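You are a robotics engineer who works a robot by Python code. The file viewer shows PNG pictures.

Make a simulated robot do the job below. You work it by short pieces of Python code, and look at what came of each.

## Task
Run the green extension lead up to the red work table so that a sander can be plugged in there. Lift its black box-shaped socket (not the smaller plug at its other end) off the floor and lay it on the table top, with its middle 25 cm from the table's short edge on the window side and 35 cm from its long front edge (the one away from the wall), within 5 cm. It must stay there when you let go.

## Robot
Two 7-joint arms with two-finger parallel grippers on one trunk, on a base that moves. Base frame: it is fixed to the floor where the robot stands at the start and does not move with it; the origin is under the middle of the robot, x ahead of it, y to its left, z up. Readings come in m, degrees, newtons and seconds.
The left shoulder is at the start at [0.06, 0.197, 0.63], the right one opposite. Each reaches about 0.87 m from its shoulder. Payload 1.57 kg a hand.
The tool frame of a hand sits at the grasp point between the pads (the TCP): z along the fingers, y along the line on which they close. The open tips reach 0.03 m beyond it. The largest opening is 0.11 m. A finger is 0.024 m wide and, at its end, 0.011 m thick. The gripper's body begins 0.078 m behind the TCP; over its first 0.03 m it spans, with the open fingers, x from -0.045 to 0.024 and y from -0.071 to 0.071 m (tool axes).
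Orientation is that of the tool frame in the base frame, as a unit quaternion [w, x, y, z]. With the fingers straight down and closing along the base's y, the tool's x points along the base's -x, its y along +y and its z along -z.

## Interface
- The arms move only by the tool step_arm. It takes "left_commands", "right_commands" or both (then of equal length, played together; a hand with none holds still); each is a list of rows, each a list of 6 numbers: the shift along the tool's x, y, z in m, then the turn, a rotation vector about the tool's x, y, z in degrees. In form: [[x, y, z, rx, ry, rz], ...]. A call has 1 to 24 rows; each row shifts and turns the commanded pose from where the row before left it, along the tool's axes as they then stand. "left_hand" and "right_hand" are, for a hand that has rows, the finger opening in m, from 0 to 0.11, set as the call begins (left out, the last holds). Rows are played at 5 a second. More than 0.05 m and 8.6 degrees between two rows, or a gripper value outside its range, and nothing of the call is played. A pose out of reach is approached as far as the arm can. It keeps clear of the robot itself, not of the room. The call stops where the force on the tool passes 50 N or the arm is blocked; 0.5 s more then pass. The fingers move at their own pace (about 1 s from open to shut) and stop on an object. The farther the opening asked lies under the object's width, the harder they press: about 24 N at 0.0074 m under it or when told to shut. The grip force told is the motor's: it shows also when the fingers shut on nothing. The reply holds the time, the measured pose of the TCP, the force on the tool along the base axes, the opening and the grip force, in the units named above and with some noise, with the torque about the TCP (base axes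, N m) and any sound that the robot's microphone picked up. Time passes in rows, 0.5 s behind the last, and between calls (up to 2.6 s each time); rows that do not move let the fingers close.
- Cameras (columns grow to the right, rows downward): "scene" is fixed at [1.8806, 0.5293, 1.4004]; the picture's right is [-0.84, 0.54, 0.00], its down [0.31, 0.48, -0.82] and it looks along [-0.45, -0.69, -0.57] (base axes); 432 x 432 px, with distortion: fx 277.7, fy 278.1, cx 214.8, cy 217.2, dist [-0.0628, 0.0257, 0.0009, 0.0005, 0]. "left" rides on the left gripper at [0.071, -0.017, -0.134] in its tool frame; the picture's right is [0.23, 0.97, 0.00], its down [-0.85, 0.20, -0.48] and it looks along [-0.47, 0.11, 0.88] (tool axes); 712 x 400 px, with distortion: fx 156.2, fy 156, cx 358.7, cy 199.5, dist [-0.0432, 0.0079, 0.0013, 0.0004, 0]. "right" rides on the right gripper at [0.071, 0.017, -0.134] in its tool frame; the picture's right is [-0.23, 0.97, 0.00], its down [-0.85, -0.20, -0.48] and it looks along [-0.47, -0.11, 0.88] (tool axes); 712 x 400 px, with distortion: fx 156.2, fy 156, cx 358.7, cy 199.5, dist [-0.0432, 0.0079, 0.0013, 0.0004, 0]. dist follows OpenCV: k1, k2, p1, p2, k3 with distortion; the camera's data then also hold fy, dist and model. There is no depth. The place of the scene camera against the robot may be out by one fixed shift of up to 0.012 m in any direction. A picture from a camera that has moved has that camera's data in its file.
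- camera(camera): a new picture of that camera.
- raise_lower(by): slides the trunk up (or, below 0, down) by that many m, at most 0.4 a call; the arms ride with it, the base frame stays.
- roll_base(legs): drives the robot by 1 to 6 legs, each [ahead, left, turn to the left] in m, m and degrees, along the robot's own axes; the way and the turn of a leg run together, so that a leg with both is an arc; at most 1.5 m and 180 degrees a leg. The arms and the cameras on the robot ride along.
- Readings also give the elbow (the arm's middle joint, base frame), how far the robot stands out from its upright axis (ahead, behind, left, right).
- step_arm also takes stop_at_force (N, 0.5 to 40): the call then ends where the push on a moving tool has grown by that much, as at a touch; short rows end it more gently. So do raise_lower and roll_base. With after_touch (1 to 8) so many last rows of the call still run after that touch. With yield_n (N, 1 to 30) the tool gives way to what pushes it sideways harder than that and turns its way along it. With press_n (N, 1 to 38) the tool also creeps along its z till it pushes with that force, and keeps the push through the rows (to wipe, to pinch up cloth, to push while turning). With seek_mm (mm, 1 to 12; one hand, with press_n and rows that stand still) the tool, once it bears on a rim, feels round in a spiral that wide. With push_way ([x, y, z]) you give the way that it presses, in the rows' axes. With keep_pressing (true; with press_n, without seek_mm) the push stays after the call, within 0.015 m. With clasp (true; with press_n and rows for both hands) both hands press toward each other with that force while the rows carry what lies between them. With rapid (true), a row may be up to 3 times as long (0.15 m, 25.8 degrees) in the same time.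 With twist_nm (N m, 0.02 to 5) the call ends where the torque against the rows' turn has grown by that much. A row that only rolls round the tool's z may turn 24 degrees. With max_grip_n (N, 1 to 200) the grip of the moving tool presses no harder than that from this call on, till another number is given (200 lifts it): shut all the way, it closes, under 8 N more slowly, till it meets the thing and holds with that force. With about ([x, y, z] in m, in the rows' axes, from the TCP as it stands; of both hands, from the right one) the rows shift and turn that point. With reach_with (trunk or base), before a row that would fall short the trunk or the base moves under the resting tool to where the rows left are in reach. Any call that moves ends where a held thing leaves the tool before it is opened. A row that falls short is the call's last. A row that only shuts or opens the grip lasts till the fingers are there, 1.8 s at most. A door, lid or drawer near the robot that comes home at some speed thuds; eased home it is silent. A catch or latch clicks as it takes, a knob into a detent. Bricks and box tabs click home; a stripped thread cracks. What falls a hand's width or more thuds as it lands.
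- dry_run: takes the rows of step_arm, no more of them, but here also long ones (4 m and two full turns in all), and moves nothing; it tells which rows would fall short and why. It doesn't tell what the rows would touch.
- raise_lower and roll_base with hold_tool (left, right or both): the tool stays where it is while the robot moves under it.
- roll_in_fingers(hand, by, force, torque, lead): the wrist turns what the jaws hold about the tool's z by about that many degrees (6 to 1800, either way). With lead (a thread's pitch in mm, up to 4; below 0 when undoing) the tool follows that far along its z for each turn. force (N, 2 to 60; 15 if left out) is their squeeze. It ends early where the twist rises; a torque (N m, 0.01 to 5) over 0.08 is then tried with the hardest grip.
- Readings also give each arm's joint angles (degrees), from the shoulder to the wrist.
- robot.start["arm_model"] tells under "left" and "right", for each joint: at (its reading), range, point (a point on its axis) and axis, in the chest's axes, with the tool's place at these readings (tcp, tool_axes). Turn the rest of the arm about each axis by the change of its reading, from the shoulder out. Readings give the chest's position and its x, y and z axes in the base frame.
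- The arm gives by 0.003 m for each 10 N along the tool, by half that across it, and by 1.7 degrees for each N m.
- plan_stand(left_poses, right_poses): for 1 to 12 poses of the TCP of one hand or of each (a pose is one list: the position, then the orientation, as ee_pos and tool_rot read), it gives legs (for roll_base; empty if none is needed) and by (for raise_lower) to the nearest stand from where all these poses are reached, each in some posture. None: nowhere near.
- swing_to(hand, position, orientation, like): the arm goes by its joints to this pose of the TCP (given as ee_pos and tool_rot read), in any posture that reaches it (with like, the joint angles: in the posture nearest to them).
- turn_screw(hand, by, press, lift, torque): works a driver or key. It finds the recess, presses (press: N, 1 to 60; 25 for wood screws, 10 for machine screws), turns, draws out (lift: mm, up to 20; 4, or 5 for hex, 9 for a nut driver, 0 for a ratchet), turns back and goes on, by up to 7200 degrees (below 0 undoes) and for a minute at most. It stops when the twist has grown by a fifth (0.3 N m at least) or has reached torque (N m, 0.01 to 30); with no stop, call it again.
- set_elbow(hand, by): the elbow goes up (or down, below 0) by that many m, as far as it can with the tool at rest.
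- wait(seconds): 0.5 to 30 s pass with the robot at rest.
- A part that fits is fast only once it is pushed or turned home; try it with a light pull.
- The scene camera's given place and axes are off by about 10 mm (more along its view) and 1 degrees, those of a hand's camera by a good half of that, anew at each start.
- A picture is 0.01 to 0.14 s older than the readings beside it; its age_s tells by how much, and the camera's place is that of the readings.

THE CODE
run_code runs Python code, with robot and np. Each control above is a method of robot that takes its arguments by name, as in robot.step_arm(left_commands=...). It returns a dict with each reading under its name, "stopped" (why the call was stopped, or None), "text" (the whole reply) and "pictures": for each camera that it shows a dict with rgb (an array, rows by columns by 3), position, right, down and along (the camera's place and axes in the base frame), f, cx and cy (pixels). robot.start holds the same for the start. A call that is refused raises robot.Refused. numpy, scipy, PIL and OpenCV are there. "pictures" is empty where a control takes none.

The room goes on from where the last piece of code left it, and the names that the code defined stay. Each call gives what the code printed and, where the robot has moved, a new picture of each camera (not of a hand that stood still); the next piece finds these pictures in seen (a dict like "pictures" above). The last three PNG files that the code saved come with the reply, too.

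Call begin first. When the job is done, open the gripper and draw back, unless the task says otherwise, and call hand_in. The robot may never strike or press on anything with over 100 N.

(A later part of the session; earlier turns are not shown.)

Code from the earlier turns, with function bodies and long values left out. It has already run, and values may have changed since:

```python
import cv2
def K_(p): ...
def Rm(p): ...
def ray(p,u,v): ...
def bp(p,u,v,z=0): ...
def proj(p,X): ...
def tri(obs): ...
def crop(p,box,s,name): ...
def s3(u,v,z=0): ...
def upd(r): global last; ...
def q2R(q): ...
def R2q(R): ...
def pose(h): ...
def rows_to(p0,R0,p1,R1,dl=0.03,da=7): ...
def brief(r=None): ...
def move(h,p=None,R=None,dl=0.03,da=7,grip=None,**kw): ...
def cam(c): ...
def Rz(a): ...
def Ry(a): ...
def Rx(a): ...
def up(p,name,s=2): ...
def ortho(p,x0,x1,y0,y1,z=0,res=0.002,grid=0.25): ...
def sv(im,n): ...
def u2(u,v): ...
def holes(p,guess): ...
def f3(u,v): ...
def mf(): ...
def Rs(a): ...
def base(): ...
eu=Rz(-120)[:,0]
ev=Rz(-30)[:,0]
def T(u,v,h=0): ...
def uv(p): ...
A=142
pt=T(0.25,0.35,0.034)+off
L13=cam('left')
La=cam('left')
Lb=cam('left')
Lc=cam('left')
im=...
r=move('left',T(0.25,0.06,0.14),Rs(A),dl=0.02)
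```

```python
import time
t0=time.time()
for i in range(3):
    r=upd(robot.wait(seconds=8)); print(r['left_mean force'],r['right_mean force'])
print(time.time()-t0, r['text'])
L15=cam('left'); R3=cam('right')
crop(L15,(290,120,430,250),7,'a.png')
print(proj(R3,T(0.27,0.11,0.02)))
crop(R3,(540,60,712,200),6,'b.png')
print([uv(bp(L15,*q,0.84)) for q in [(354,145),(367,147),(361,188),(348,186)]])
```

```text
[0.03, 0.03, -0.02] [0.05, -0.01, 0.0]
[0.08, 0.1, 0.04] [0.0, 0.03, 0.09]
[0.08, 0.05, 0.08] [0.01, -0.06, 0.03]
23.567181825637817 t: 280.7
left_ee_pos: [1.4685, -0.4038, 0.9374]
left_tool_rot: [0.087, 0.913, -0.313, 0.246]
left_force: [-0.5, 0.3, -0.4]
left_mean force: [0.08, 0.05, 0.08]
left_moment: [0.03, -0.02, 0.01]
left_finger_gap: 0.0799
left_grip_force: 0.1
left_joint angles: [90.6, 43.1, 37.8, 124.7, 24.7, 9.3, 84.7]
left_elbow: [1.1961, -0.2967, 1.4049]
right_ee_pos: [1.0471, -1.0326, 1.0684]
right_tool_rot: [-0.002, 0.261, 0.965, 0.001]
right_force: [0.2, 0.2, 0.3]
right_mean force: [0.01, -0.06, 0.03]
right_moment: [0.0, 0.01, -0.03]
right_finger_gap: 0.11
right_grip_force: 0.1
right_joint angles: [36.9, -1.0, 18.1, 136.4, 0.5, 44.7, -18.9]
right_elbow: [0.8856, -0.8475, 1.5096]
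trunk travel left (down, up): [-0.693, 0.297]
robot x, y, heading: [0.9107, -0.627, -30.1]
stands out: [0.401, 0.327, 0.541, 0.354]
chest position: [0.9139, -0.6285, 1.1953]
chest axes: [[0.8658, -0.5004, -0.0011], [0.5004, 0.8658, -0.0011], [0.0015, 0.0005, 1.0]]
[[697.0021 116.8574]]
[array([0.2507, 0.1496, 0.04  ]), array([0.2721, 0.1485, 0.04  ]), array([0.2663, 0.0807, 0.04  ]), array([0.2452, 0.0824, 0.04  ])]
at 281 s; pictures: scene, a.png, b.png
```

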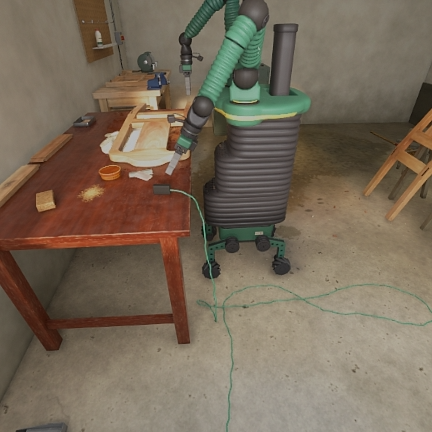

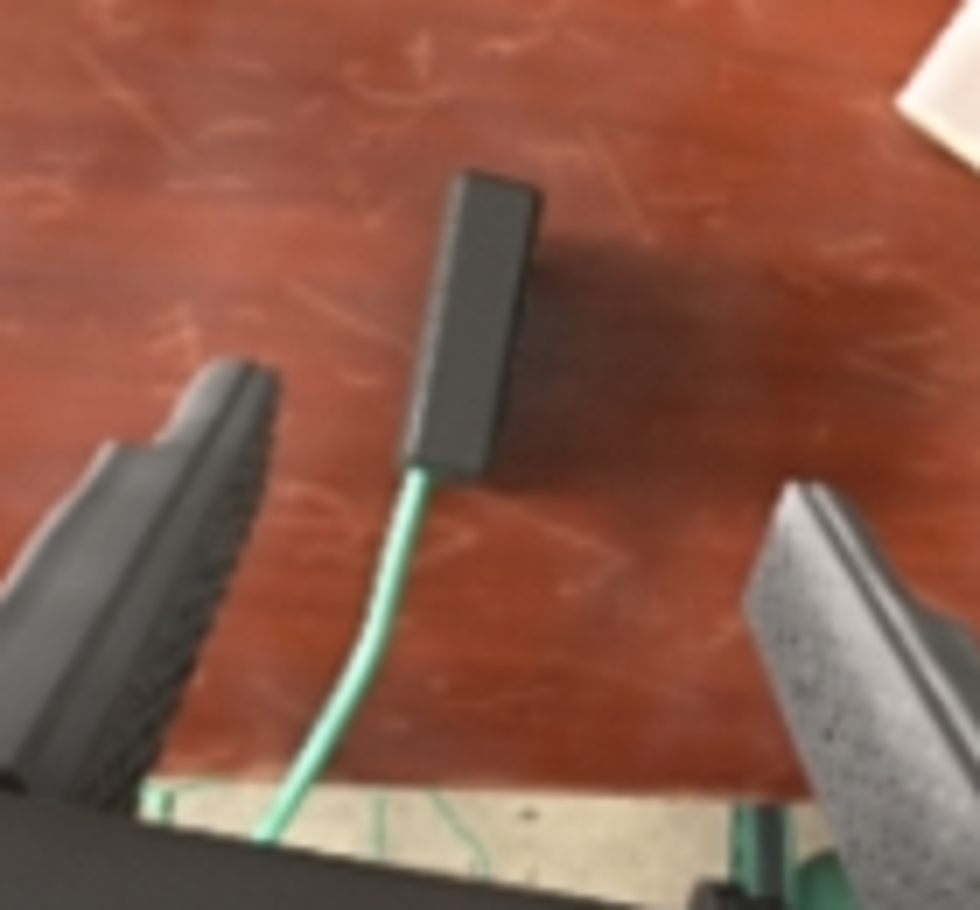

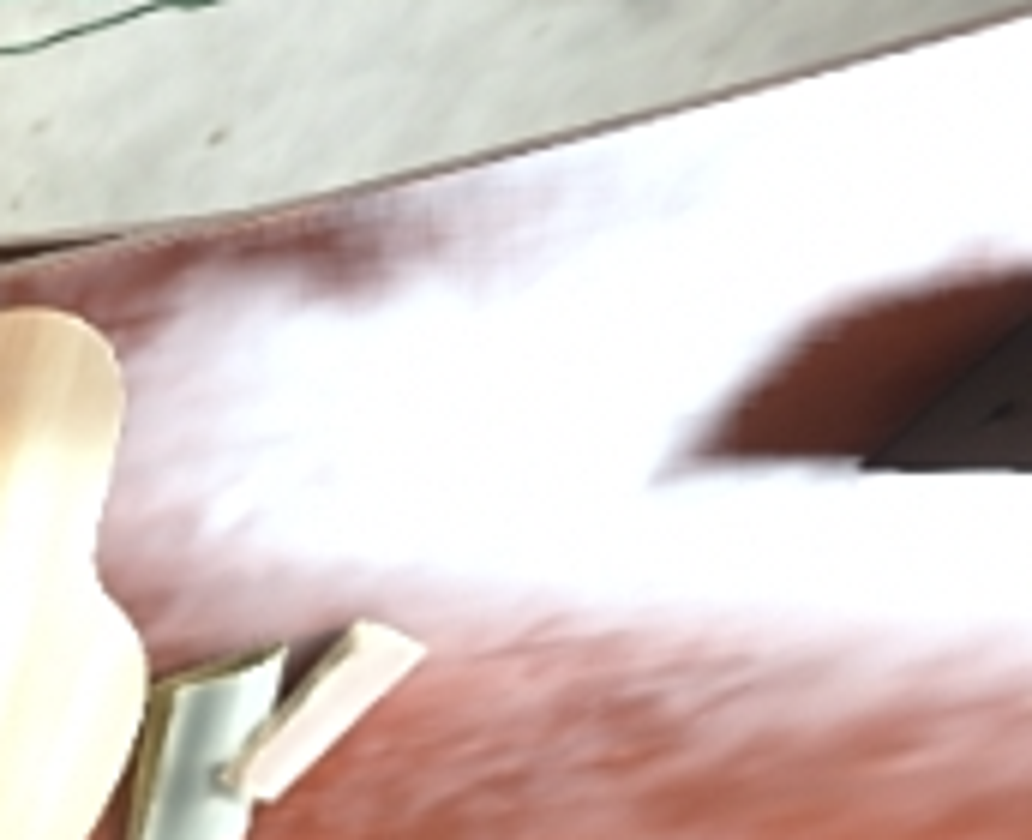

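```python
A=145.3
pt=T(0.259,0.115,0.04)+0.012*Rz(A)[:,0]
r=move('left',pt+[0,0,0.045],Rs(A),dl=0.015,grip=0.065); brief(r)
r=move('left',pt,Rs(A),dl=0.008,stop_at_force=3); brief(r)
L16=cam('left'); crop(L16,(260,120,460,280),4,'a.png')
```

```text
t 282.1 | stopped None | left_ee_pos [1.5031, -0.4304, 0.8861] | left_tool_rot [0.082, 0.923, -0.287, 0.243] | left_force [0.4, 0.4, -0.9] | left_finger_gap 0.0651 | right_ee_pos [1.0471, -1.0335, 1.0685] | right_tool_rot [-0.002, 0.261, 0.965, 0.001] | right_force [0.4, -0.6, -0.7] | right_finger_gap 0.11 | robot x, y, heading [0.9107, -0.6271, -30.1] | trunk travel left (down, up) [-0.693, 0.297] | 
t 284.8 | stopped None | left_ee_pos [1.5013, -0.4315, 0.8388] | left_tool_rot [0.079, 0.923, -0.288, 0.244] | left_force [-0.3, 0.1, -0.4] | left_finger_gap 0.0651 | right_ee_pos [1.0467, -1.0335, 1.0685] | right_tool_rot [-0.002, 0.261, 0.965, 0.001] | right_force [-0.1, 0.1, -0.1] | right_finger_gap 0.11 | robot x, y, heading [0.9107, -0.6271, -30.1] | trunk travel left (down, up) [-0.693, 0.297] |
at 285 s; pictures: scene, left, a.png
```

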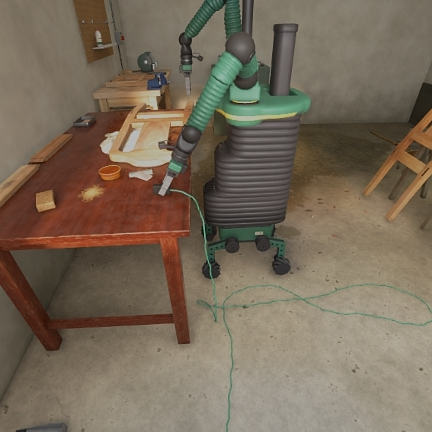

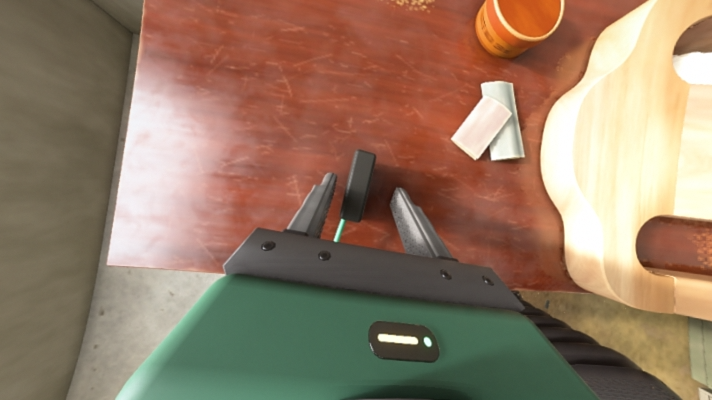

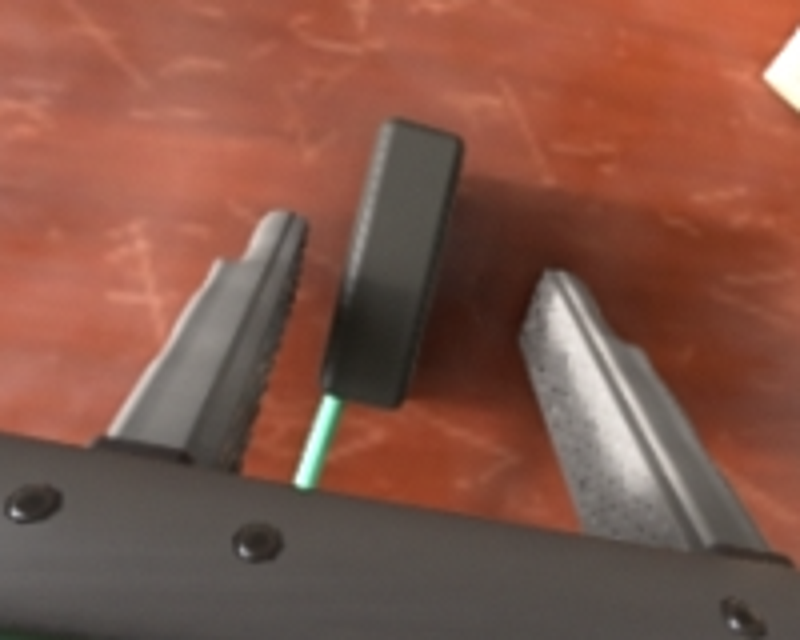

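```python
def mforce(s=8,h='left'):
    r=upd(robot.wait(seconds=s)); F=np.array(r[h+'_mean force']); 
    print('uv',uv(r[h+'_ee_pos']),'Fu,Fv,Fz',np.array([F@eu,F@ev,F[2]]).round(2)); return F
p,_=pose('left')
r=move('left',p-0.004*eu-0.005*ev,Rs(A),dl=0.004)
mforce(10)
r=upd(robot.step_arm(left_commands=[[0]*6]*7,left_hand=0.0)); brief(r)
p2,R2g=pose('left')
L17=cam('left'); crop(L17,(260,120,460,280),4,'a.png')
r=move('left',p2+[0,0,0.008],dl=0.004); mforce(10)
r=move('left',T(0.255,0.24,0.048),dl=0.01); mforce(10)
r=move('left',T(0.25,0.36,0.048),dl=0.01); mforce(10)
r=move('left',T(0.25,0.33,0.048),dl=0.005); mforce(10)
crop(cam('scene'),(60,150,290,340),5,'b.png')
```

```text
uv [0.2543 0.0973 0.0384] Fu,Fv,Fz [0.02 0.   0.03]
t 297.6 | stopped None | left_ee_pos [1.4994, -0.4256, 0.8384] | left_tool_rot [0.078, 0.922, -0.288, 0.248] | left_force [0.4, -0.9, 3.3] | left_finger_gap 0.0214 | right_ee_pos [1.0467, -1.0334, 1.0685] | right_tool_rot [-0.002, 0.261, 0.965, 0.001] | right_force [0.5, 0.2, -1.0] | right_finger_gap 0.11 | robot x, y, heading [0.9107, -0.627, -30.1] | trunk travel left (down, up) [-0.693, 0.297] | 
uv [0.2562 0.0973 0.0446] Fu,Fv,Fz [-0.2  -0.08 -0.59]
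uv [0.2535 0.2407 0.0504] Fu,Fv,Fz [-0.09 -0.84 -0.52]
uv [0.2489 0.3615 0.0482] Fu,Fv,Fz [ 0.02 -0.66 -0.54]
uv [0.2508 0.3285 0.0478] Fu,Fv,Fz [-0.   -0.34 -0.46]
at 346 s; pictures: scene, left, a.png, b.png
```

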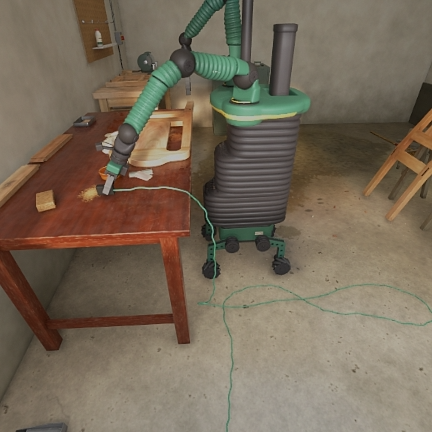

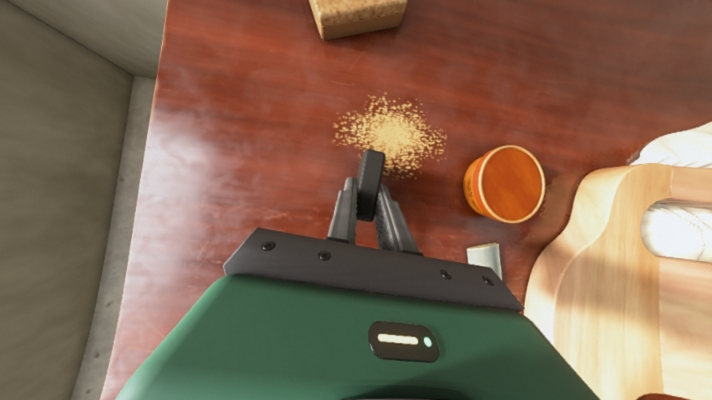

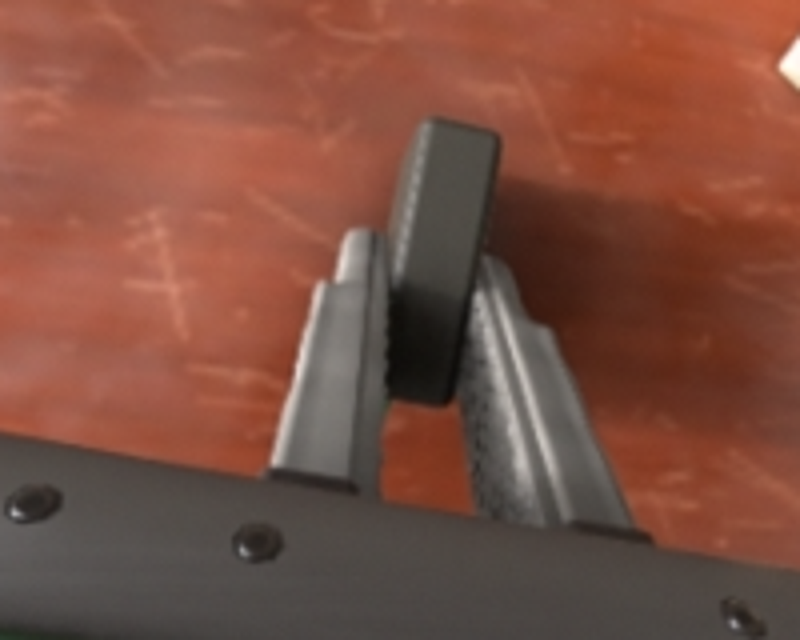

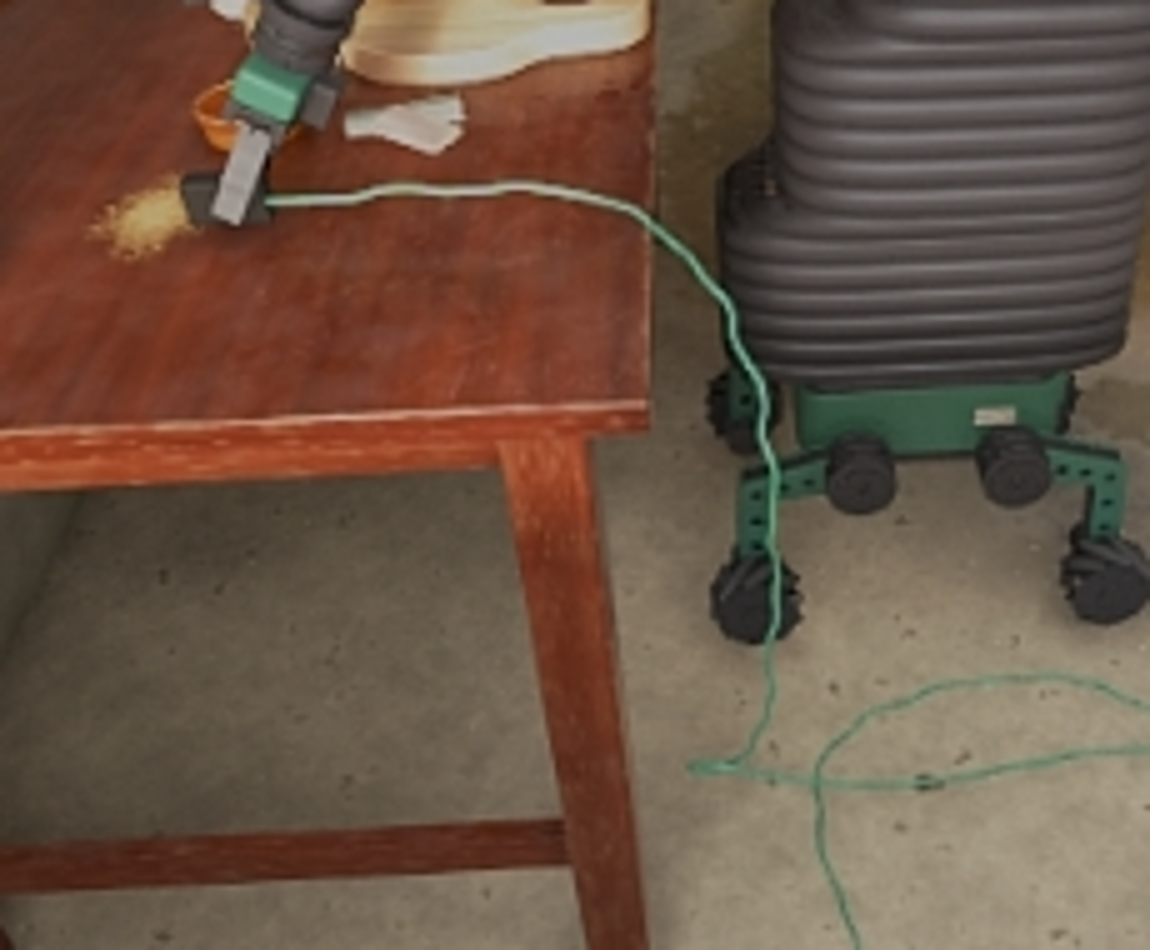

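```python
r=move('left',T(0.20,0.33,0.048),dl=0.01)
r=move('left',T(0.20,0.33,0.025),dl=0.003,stop_at_force=3); mforce(3)
r=upd(robot.step_arm(left_commands=rows_to(*pose('left'),pose('left')[0]-0.025*ev+[0,0,-0.001],pose('left')[1],dl=0.003))); mforce(4)
r=upd(robot.step_arm(left_commands=rows_to(*pose('left'),pose('left')[0]+0.025*ev,pose('left')[1],dl=0.003))); mforce(4)
r=move('left',T(0.18,0.33,0.05),Rs(147),dl=0.01)
r=move('left',T(0.17,0.46,0.05),Rs(147),dl=0.01); mforce(6)
prof=[]
for v in np.arange(0.44,0.13,-0.02):
    r=move('left',T(0.17,v,0.05),Rs(147),dl=0.005); prof.append(mforce(6))
crop(cam('scene'),(60,150,290,340),5,'b.png')
```

```text
STOP stopped in row 6 (left hand): the force on the tool changed by as much as was asked; the commanded pose now lies on the row's line, as far along as the tool got
uv [0.1999 0.3295 0.0374] Fu,Fv,Fz [-0.02 -0.34  0.99]
uv [0.1983 0.3044 0.0382] Fu,Fv,Fz [ 0.2  -0.57  2.33]
uv [0.1987 0.3295 0.0377] Fu,Fv,Fz [ 0.06 -2.14  2.91]
uv [0.1792 0.3685 0.0499] Fu,Fv,Fz [ 0.12 -0.63 -0.51]
uv [0.1784 0.3686 0.0493] Fu,Fv,Fz [-0.02 -0.66 -0.61]
uv [0.1803 0.3692 0.0491] Fu,Fv,Fz [ 0.19 -0.73 -0.44]
uv [0.1801 0.3697 0.0492] Fu,Fv,Fz [ 0.12 -0.79 -0.68]
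uv [0.1796 0.3702 0.0509] Fu,Fv,Fz [ 0.17 -0.92 -0.68]
uv [0.17   0.3587 0.0499] Fu,Fv,Fz [ 0.08 -0.04 -0.37]
uv [0.169  0.3399 0.0492] Fu,Fv,Fz [ 0.08 -0.15 -0.53]
uv [0.1716 0.3197 0.0501] Fu,Fv,Fz [ 0.04 -0.33 -0.4 ]
uv [0.1696 0.3004 0.0489] Fu,Fv,Fz [ 0.04 -0.05 -0.44]
uv [0.1696 0.2807 0.0502] Fu,Fv,Fz [-0.03 -0.11 -0.32]
uv [0.17   0.2598 0.0503] Fu,Fv,Fz [-0.01 -0.17 -0.49]
uv [0.169  0.2393 0.0516] Fu,Fv,Fz [-0.04 -0.17 -0.42]
uv [0.17   0.2219 0.0489] Fu,Fv,Fz [ 0.05 -0.14 -0.46]
uv [0.1719 0.198  0.0501] Fu,Fv,Fz [ 0.11  0.01 -0.41]
uv [0.1686 0.1807 0.0486] Fu,Fv,Fz [ 0.15 -0.12 -0.45]
uv [0.1709 0.1601 0.0506] Fu,Fv,Fz [-0.08 -0.04 -0.42]
uv [0.1701 0.1401 0.0496] Fu,Fv,Fz [-0.05 -0.29 -0.52]
at 487 s; pictures: scene, left, b.png
```

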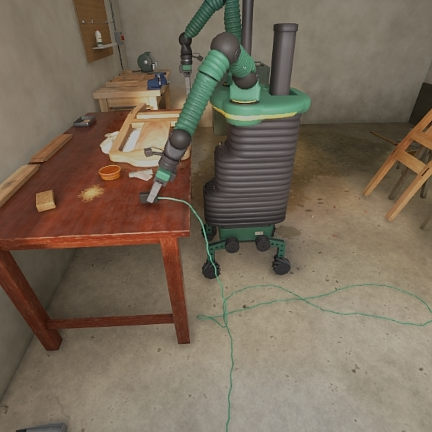

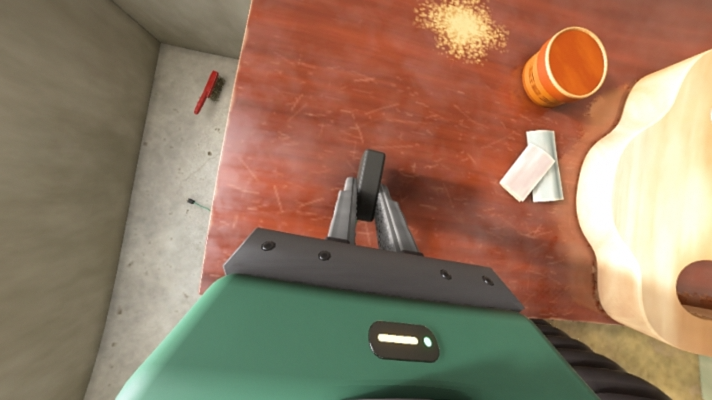

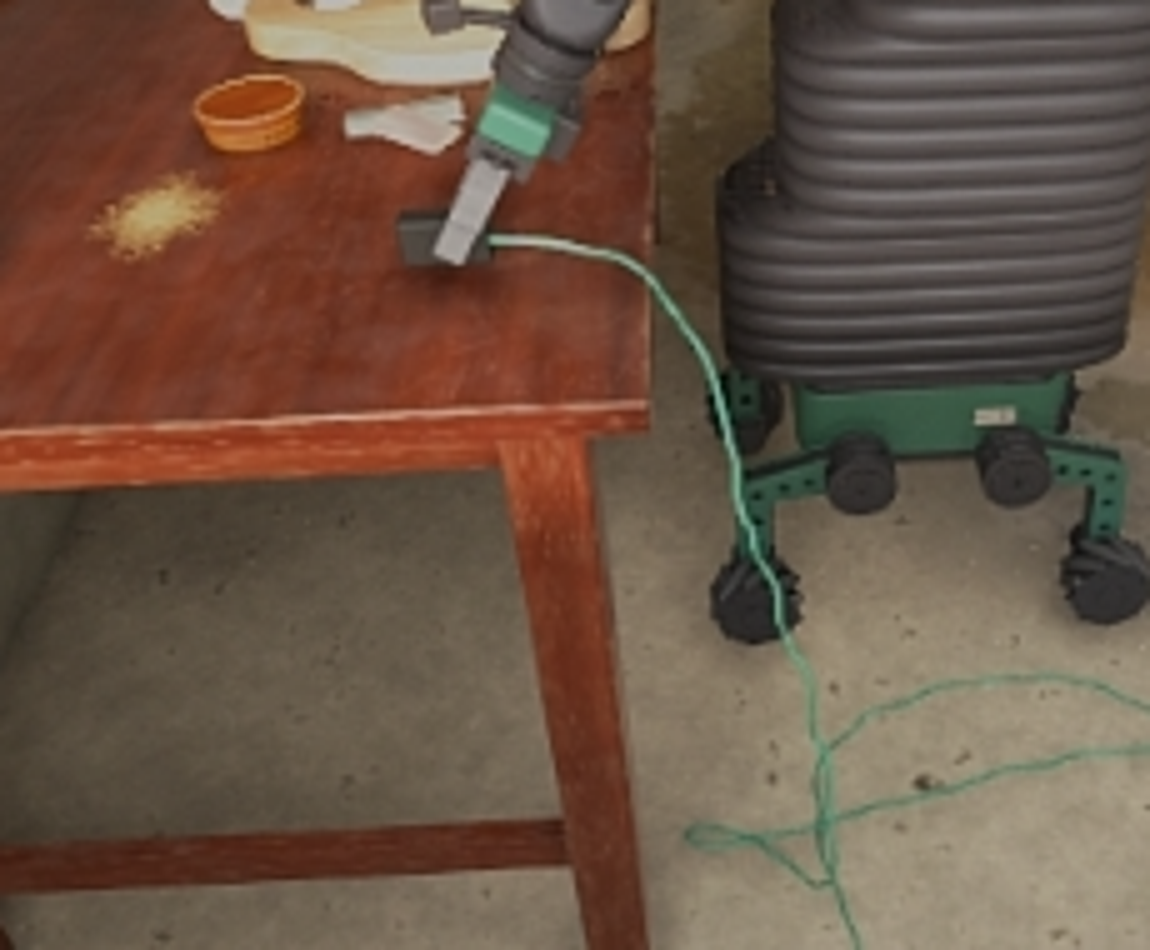

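```python
def c4(u,v): return (260+(u+.5)/4-.5,120+(v+.5)/4-.5)
cs=np.array([bp(L17,*c4(*q),0.84) for q in [(425,118),(502,132),(452,407),(380,398)]])
print([uv(c) for c in cs], uv(p2))
a0=-Rz(145.3)[:,0]
print('along',(cs-p2)@a0)
cS=p2+((cs-p2)@a0).mean()*a0+np.array([0,0,-0.018])
oS=R2g.T@(cS-p2); print('socket centre in tool',oS)
# hand-over pose
Hc=T(0.43,0.12,0.27)
RL=Rs(60); pL=Hc-RL@oS
p0,R0=pose('left')
rows=rows_to(p0,R0,T(0.22,0.14,0.25),Rs(140))+rows_to(T(0.22,0.14,0.25),Rs(140),pL,RL)
print(len(rows),robot.dry_run(left_commands=rows[:24])['text'])
# right: z=-u, y vertical, camera on +v or -v side
for xs in (1,-1):
    z=-eu; x=xs*ev; y=np.cross(z,x); RR=np.stack([x,y,z],1)
    pR=Hc+eu*(0.013+0.03+0.08)
    rows=rows_to(*pose('right'),pR,RR,dl=0.04,da=8)
    print(xs,len(rows),robot.dry_run(right_commands=rows[:24])['text'])
```

```text
[array([0.2569, 0.1487, 0.04  ]), array([0.2765, 0.1482, 0.04  ]), array([0.2716, 0.0788, 0.04  ]), array([0.2538, 0.0792, 0.04  ])] [0.2539 0.0974 0.0384]
along [ 0.0514  0.0525 -0.0171 -0.0181]
socket centre in tool [ 0.0058 -0.      0.0242]
19 every row is in reach
1 23 every row is in reach
-1 12 every row is in reach
at 487 s; pictures: scene
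```

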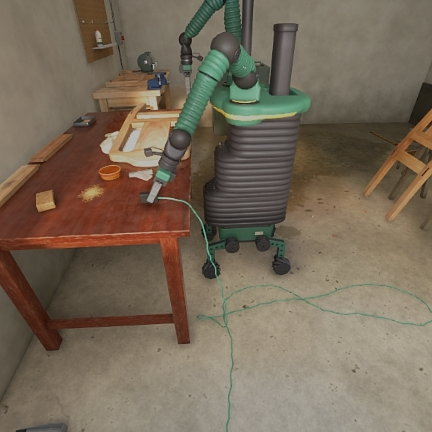

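```python
r=move('left',T(0.22,0.14,0.25),Rs(140),dl=0.015)
r=move('left',pL,RL,dl=0.015,da=5); r=move('left',pL,RL); brief(r)
z=-eu; x=-ev; RR=np.stack([x,np.cross(z,x),z],1)
r=move('right',Hc+eu*(0.043+0.12),RR,dl=0.025,da=6,grip=0.07)
r=move('right',Hc+eu*(0.043+0.07),RR,dl=0.01); print(r['text'])
R4=cam('right'); L18=cam('left')
crop(R4,(260,110,460,270),4,'a.png')
crop(cam('scene'),(80,40,260,220),6,'b.png')
```

```text
t 494.2 | stopped None | left_ee_pos [1.441, -0.5735, 1.0872] | left_tool_rot [-0.225, -0.482, 0.838, -0.126] | left_force [-0.2, 0.9, -0.1] | left_finger_gap 0.0214 | right_ee_pos [1.0474, -1.033, 1.0691] | right_tool_rot [-0.002, 0.261, 0.965, 0.001] | right_force [-0.6, -0.4, -0.8] | right_finger_gap 0.11 | robot x, y, heading [0.9107, -0.627, -30.1] | trunk travel left (down, up) [-0.694, 0.296] | 
t: 500.0
left_ee_pos: [1.4411, -0.5733, 1.0873]
left_tool_rot: [-0.225, -0.482, 0.838, -0.126]
left_force: [0.3, 0.4, -0.2]
left_moment: [-0.03, 0.02, 0.02]
left_finger_gap: 0.0214
left_grip_force: 23.7
left_joint angles: [60.9, 31.1, 37.2, 101.0, 9.0, 67.3, 59.7]
left_elbow: [1.2306, -0.411, 1.451]
right_ee_pos: [1.3745, -0.6873, 1.0695]
right_tool_rot: [0.182, 0.187, 0.682, 0.683]
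right_force: [-0.1, -0.5, 0.0]
right_moment: [-0.01, 0.03, 0.01]
right_finger_gap: 0.0701
right_grip_force: 0.2
right_joint angles: [19.5, 68.7, 47.3, 110.9, 84.7, 47.1, -79.6]
right_elbow: [1.0777, -1.0403, 1.2871]
right joints allow a turn about the tool's z of: [250.0, -190.0]
trunk travel left (down, up): [-0.694, 0.296]
robot x, y, heading: [0.9107, -0.6271, -30.1]
stands out: [0.488, 0.326, 0.494, 0.341]
chest position: [0.9148, -0.6268, 1.1979]
chest axes: [[0.8658, -0.5004, -0.0023], [0.5004, 0.8658, -0.0013], [0.0027, 0.0, 1.0]]
at 500 s; pictures: scene, right, left, a.png, b.png
```

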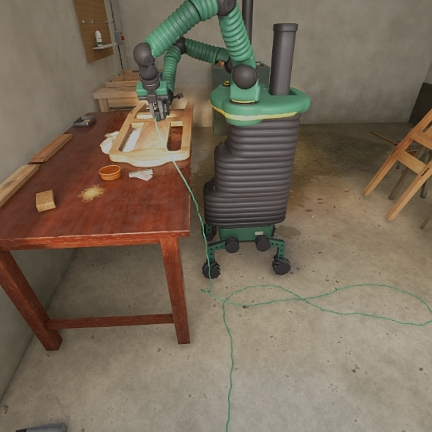

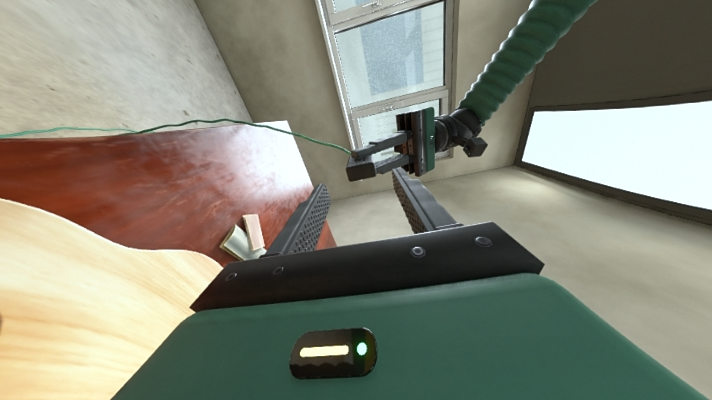

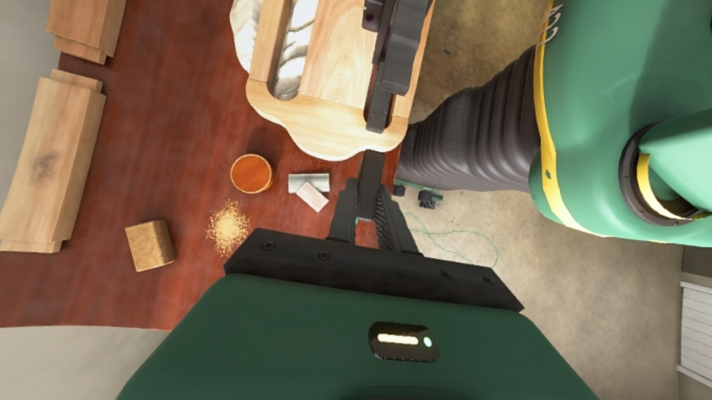

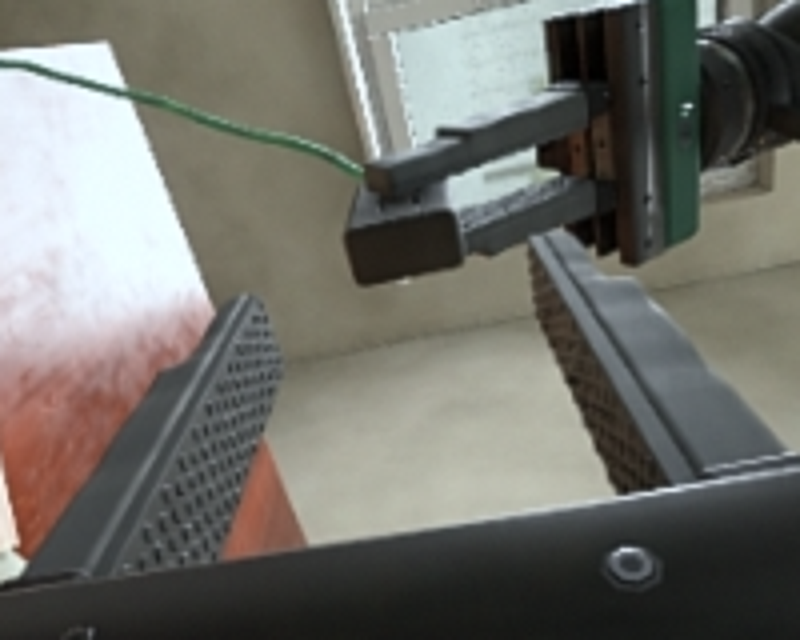

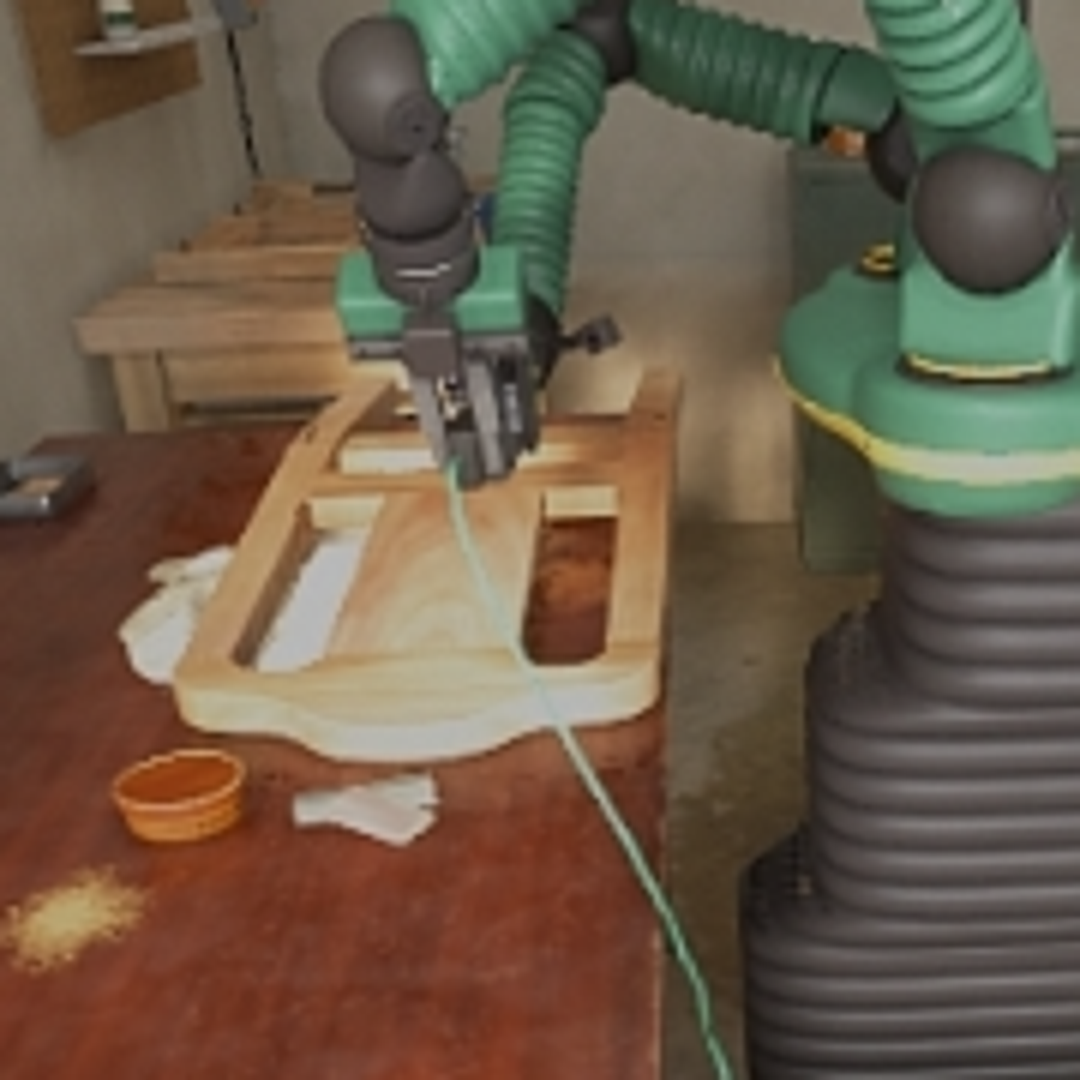

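```python
pl,Rl=pose('left'); cS=pl+Rl@oS
pR=cS+eu*0.043
print(robot.dry_run(right_commands=rows_to(*pose('right'),pR,RR,dl=0.008))['text'])
r=move('right',pR+eu*0.03,RR,dl=0.008,stop_at_force=3)
r=move('right',pR,RR,dl=0.005,stop_at_force=3); print(r['text']); print(uv(pose('right')[0]),uv(pR))
R4=cam('right'); L18=cam('left')
crop(R4,(280,120,460,260),5,'a.png'); crop(L18,(280,90,460,250),5,'b.png')
```

```text
every row is in reach
t: 504.6
left_ee_pos: [1.4412, -0.5733, 1.0872]
left_tool_rot: [-0.225, -0.482, 0.838, -0.126]
left_force: [-0.6, 0.4, -2.0]
left_moment: [-0.01, 0.0, 0.08]
left_finger_gap: 0.0214
left_grip_force: 24.2
left_joint angles: [60.9, 31.0, 37.3, 101.0, 9.1, 67.4, 59.8]
left_elbow: [1.2325, -0.4114, 1.4484]
right_ee_pos: [1.4124, -0.6257, 1.0684]
right_tool_rot: [0.185, 0.179, 0.685, 0.681]
right_force: [0.2, 0.1, -0.5]
right_moment: [-0.01, 0.0, 0.01]
right_finger_gap: 0.0701
right_grip_force: 0.0
right_joint angles: [9.4, 72.2, 49.7, 102.9, 90.4, 42.6, -81.7]
right_elbow: [1.1165, -1.0, 1.268]
right joints allow a turn about the tool's z of: [250.0, -90.0]
trunk travel left (down, up): [-0.694, 0.296]
robot x, y, heading: [0.9107, -0.627, -30.1]
stands out: [0.488, 0.327, 0.494, 0.294]
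chest position: [0.9146, -0.6277, 1.1983]
chest axes: [[0.8658, -0.5004, -0.0025], [0.5004, 0.8658, -0.0017], [0.003, 0.0002, 1.0]]
[0.4707 0.1221 0.2684] [0.4711 0.1206 0.2692]
at 505 s; pictures: scene, right, a.png, b.png
```

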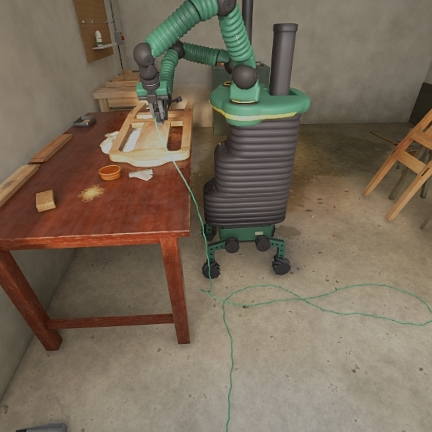

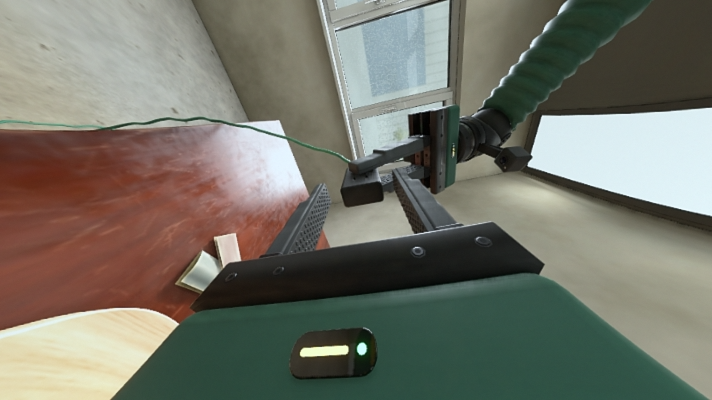

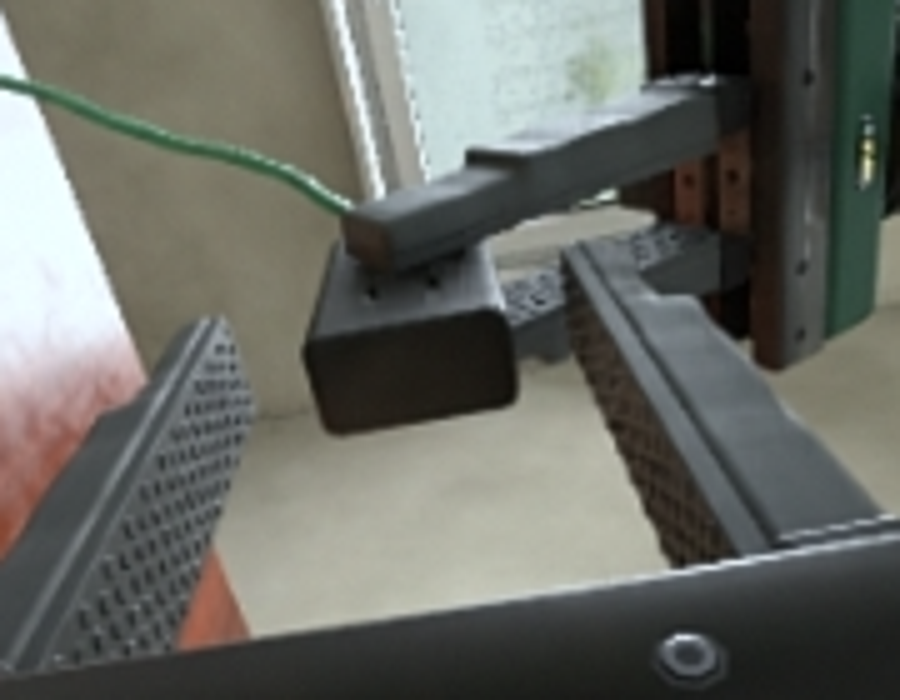

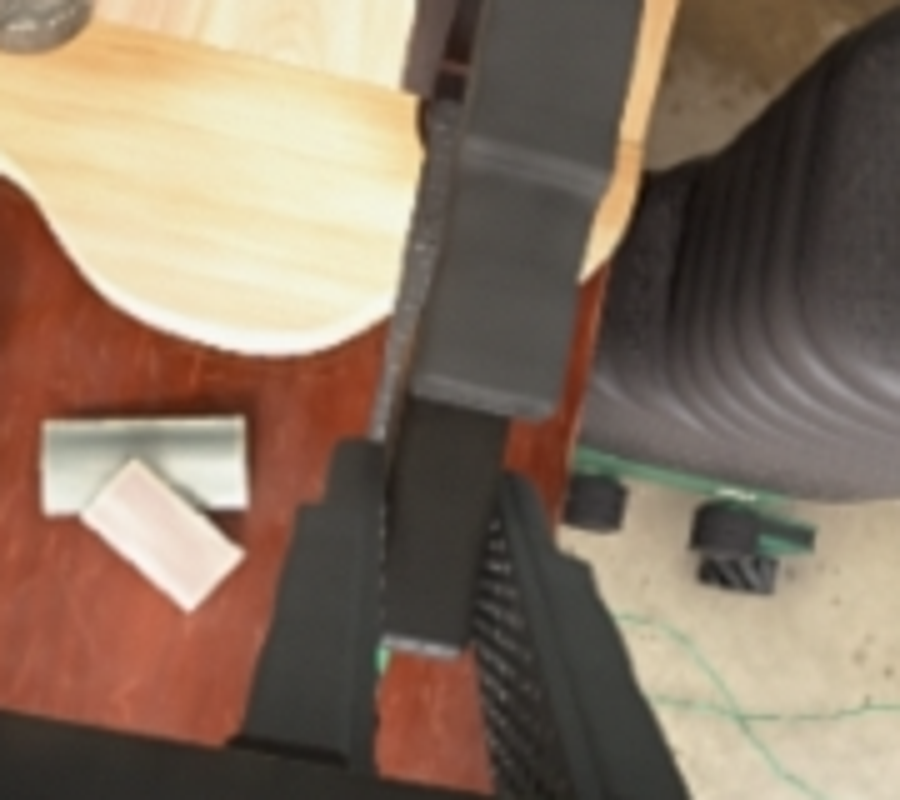

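```python
r=upd(robot.step_arm(right_commands=[[0]*6]*8,right_hand=0.0,max_grip_n=30)); brief(r); print(r['right_grip_force'])
assert 0.035<r['right_finger_gap']<0.043
r=upd(robot.step_arm(left_commands=[[0]*6]*4,left_hand=0.07)); brief(r)
pl,Rl=pose('left')
r=move('left',pl-0.06*Rl[:,2],Rl,dl=0.01,stop_at_force=4); brief(r)
crop(cam('right'),(280,120,460,260),4,'b.png')
r=upd(robot.step_arm(right_commands=[[0,0,0,0,0,6]]*15)); print(r['text'])
R5=cam('right'); L19=cam('left')
crop(R5,(280,120,460,260),4,'c.png'); crop(L19,(280,90,460,250),5,'a.png')
```

```text
t 506.5 | stopped None | left_ee_pos [1.4413, -0.5744, 1.0877] | left_tool_rot [-0.224, -0.482, 0.837, -0.126] | left_force [0.3, 0.6, -5.0] | left_finger_gap 0.0214 | right_ee_pos [1.412, -0.6249, 1.0698] | right_tool_rot [0.185, 0.179, 0.682, 0.685] | right_force [0.1, 0.1, 3.0] | right_finger_gap 0.0392 | robot x, y, heading [0.9107, -0.627, -30.1] | trunk travel left (down, up) [-0.694, 0.296] | 
24.1
t 507.9 | stopped None | left_ee_pos [1.4408, -0.5739, 1.0882] | left_tool_rot [-0.225, -0.483, 0.837, -0.126] | left_force [0.6, -0.4, -0.8] | left_finger_gap 0.0696 | right_ee_pos [1.4116, -0.6244, 1.069] | right_tool_rot [0.182, 0.181, 0.685, 0.682] | right_force [-0.5, 0.5, -0.5] | right_finger_gap 0.0392 | robot x, y, heading [0.9107, -0.6271, -30.1] | trunk travel left (down, up) [-0.694, 0.296] | 
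t 510.7 | stopped None | left_ee_pos [1.4555, -0.549, 1.1404] | left_tool_rot [-0.225, -0.483, 0.837, -0.126] | left_force [0.9, 0.6, -0.3] | left_finger_gap 0.0696 | right_ee_pos [1.4116, -0.6244, 1.069] | right_tool_rot [0.182, 0.181, 0.685, 0.682] | right_force [-0.7, 0.7, 0.4] | right_finger_gap 0.0392 | robot x, y, heading [0.9107, -0.627, -30.1] | trunk travel left (down, up) [-0.694, 0.296] | 
t: 514.2
left_ee_pos: [1.4555, -0.5492, 1.1402]
left_tool_rot: [-0.225, -0.483, 0.837, -0.126]
left_force: [-0.4, 1.3, 0.3]
left_moment: [0.02, 0.01, 0.0]
left_finger_gap: 0.0696
left_grip_force: 0.0
left_joint angles: [62.5, 28.8, 36.5, 92.9, 9.6, 78.0, 59.3]
left_elbow: [1.2189, -0.4117, 1.4554]
right_ee_pos: [1.4109, -0.6246, 1.067]
right_tool_rot: [-0.353, 0.612, 0.356, 0.612]
right_force: [0.2, 0.2, 0.0]
right_moment: [-0.06, 0.03, -0.01]
right_finger_gap: 0.0391
right_grip_force: 24.1
right_joint angles: [10.0, 72.8, 50.4, 103.2, 90.2, 41.9, 8.0]
right_elbow: [1.114, -1.003, 1.269]
right joints allow a turn about the tool's z of: [160.0, -180.0]
trunk travel left (down, up): [-0.694, 0.296]
robot x, y, heading: [0.9107, -0.627, -30.1]
stands out: [0.487, 0.327, 0.523, 0.294]
chest position: [0.9146, -0.6277, 1.1983]
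chest axes: [[0.8658, -0.5004, -0.0024], [0.5004, 0.8658, -0.0016], [0.0029, 0.0002, 1.0]]
at 514 s; pictures: scene, right, left, b.png, c.png, a.png
```

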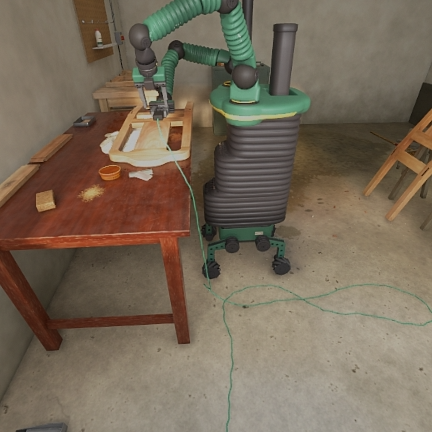

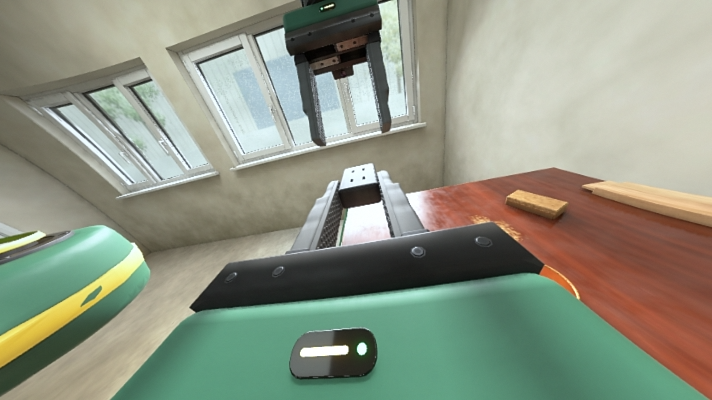

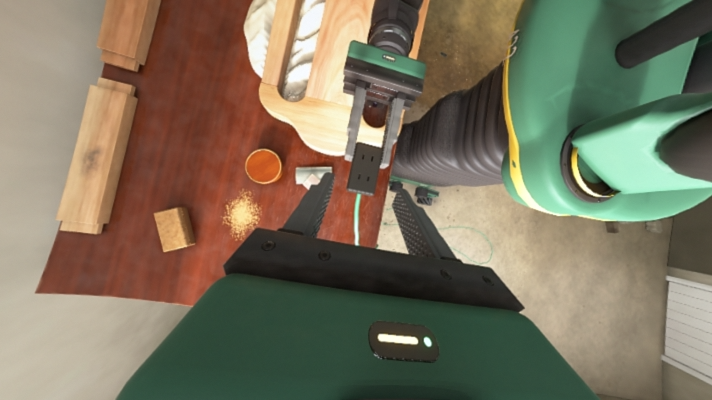

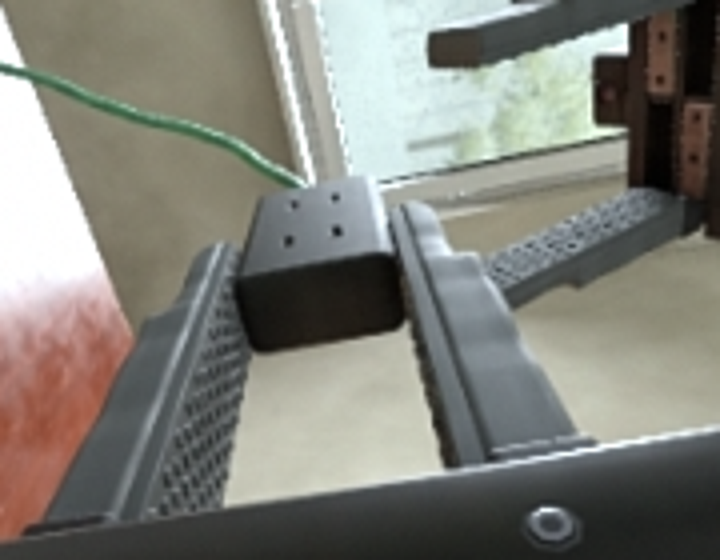

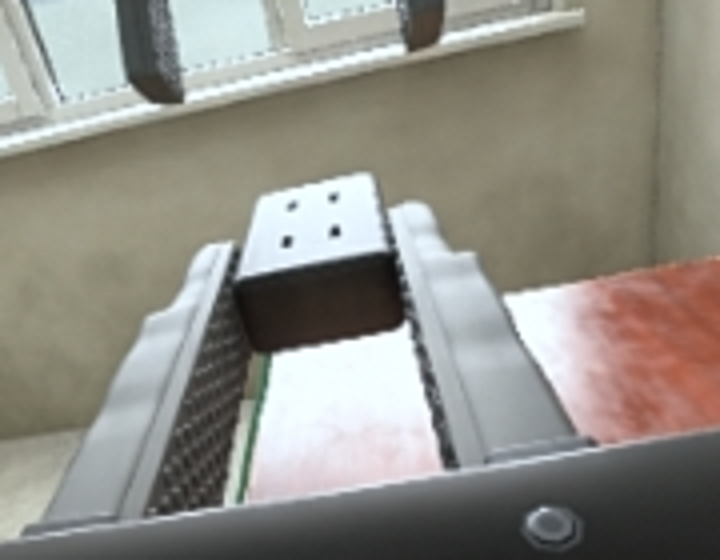

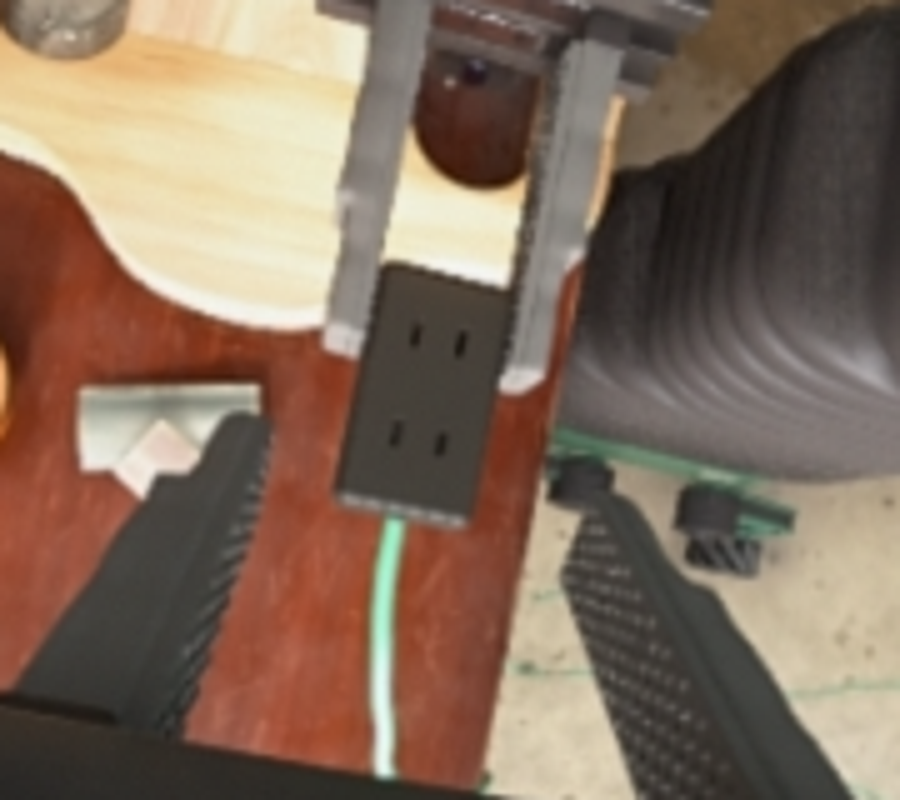

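```python
pr,Rr=pose('right'); cS=pr+Rr[:,2]*0.041
pL2=cS-eu*0.021+np.array([0,0,0.0245])
r=move('left',pL2-0.03*RL[:,2],RL,dl=0.008,stop_at_force=3)
r=move('left',pL2,RL,dl=0.005,stop_at_force=3); print(r['text']); print(uv(pose('left')[0]),uv(pL2))
R5=cam('right'); L19=cam('left')
crop(R5,(280,120,460,260),4,'c.png'); crop(L19,(280,90,460,250),5,'a.png')
```

```text
t: 517.6
left_ee_pos: [1.4418, -0.572, 1.092]
left_tool_rot: [-0.223, -0.485, 0.837, -0.126]
left_force: [0.2, 0.2, -0.1]
left_moment: [-0.02, -0.02, -0.01]
left_finger_gap: 0.0696
left_grip_force: 0.0
left_joint angles: [60.3, 30.2, 35.8, 100.7, 9.8, 68.1, 59.1]
left_elbow: [1.2274, -0.4149, 1.4489]
right_ee_pos: [1.4109, -0.6244, 1.0672]
right_tool_rot: [-0.351, 0.612, 0.356, 0.613]
right_force: [-0.5, -0.2, -0.1]
right_moment: [-0.1, 0.03, 0.04]
right_finger_gap: 0.0391
right_grip_force: 23.6
right_joint angles: [10.0, 72.8, 50.4, 103.2, 90.2, 41.8, 7.9]
right_elbow: [1.114, -1.003, 1.269]
left joints allow a turn about the tool's z of: [290.0, -130.0]
trunk travel left (down, up): [-0.694, 0.296]
robot x, y, heading: [0.9107, -0.6271, -30.1]
stands out: [0.487, 0.327, 0.497, 0.294]
chest position: [0.9142, -0.6277, 1.1983]
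chest axes: [[0.8658, -0.5004, -0.0021], [0.5004, 0.8658, -0.0015], [0.0026, 0.0003, 1.0]]
[0.4095 0.1207 0.292 ] [0.4085 0.1201 0.2914]
at 518 s; pictures: scene, right, left, c.png, a.png
```

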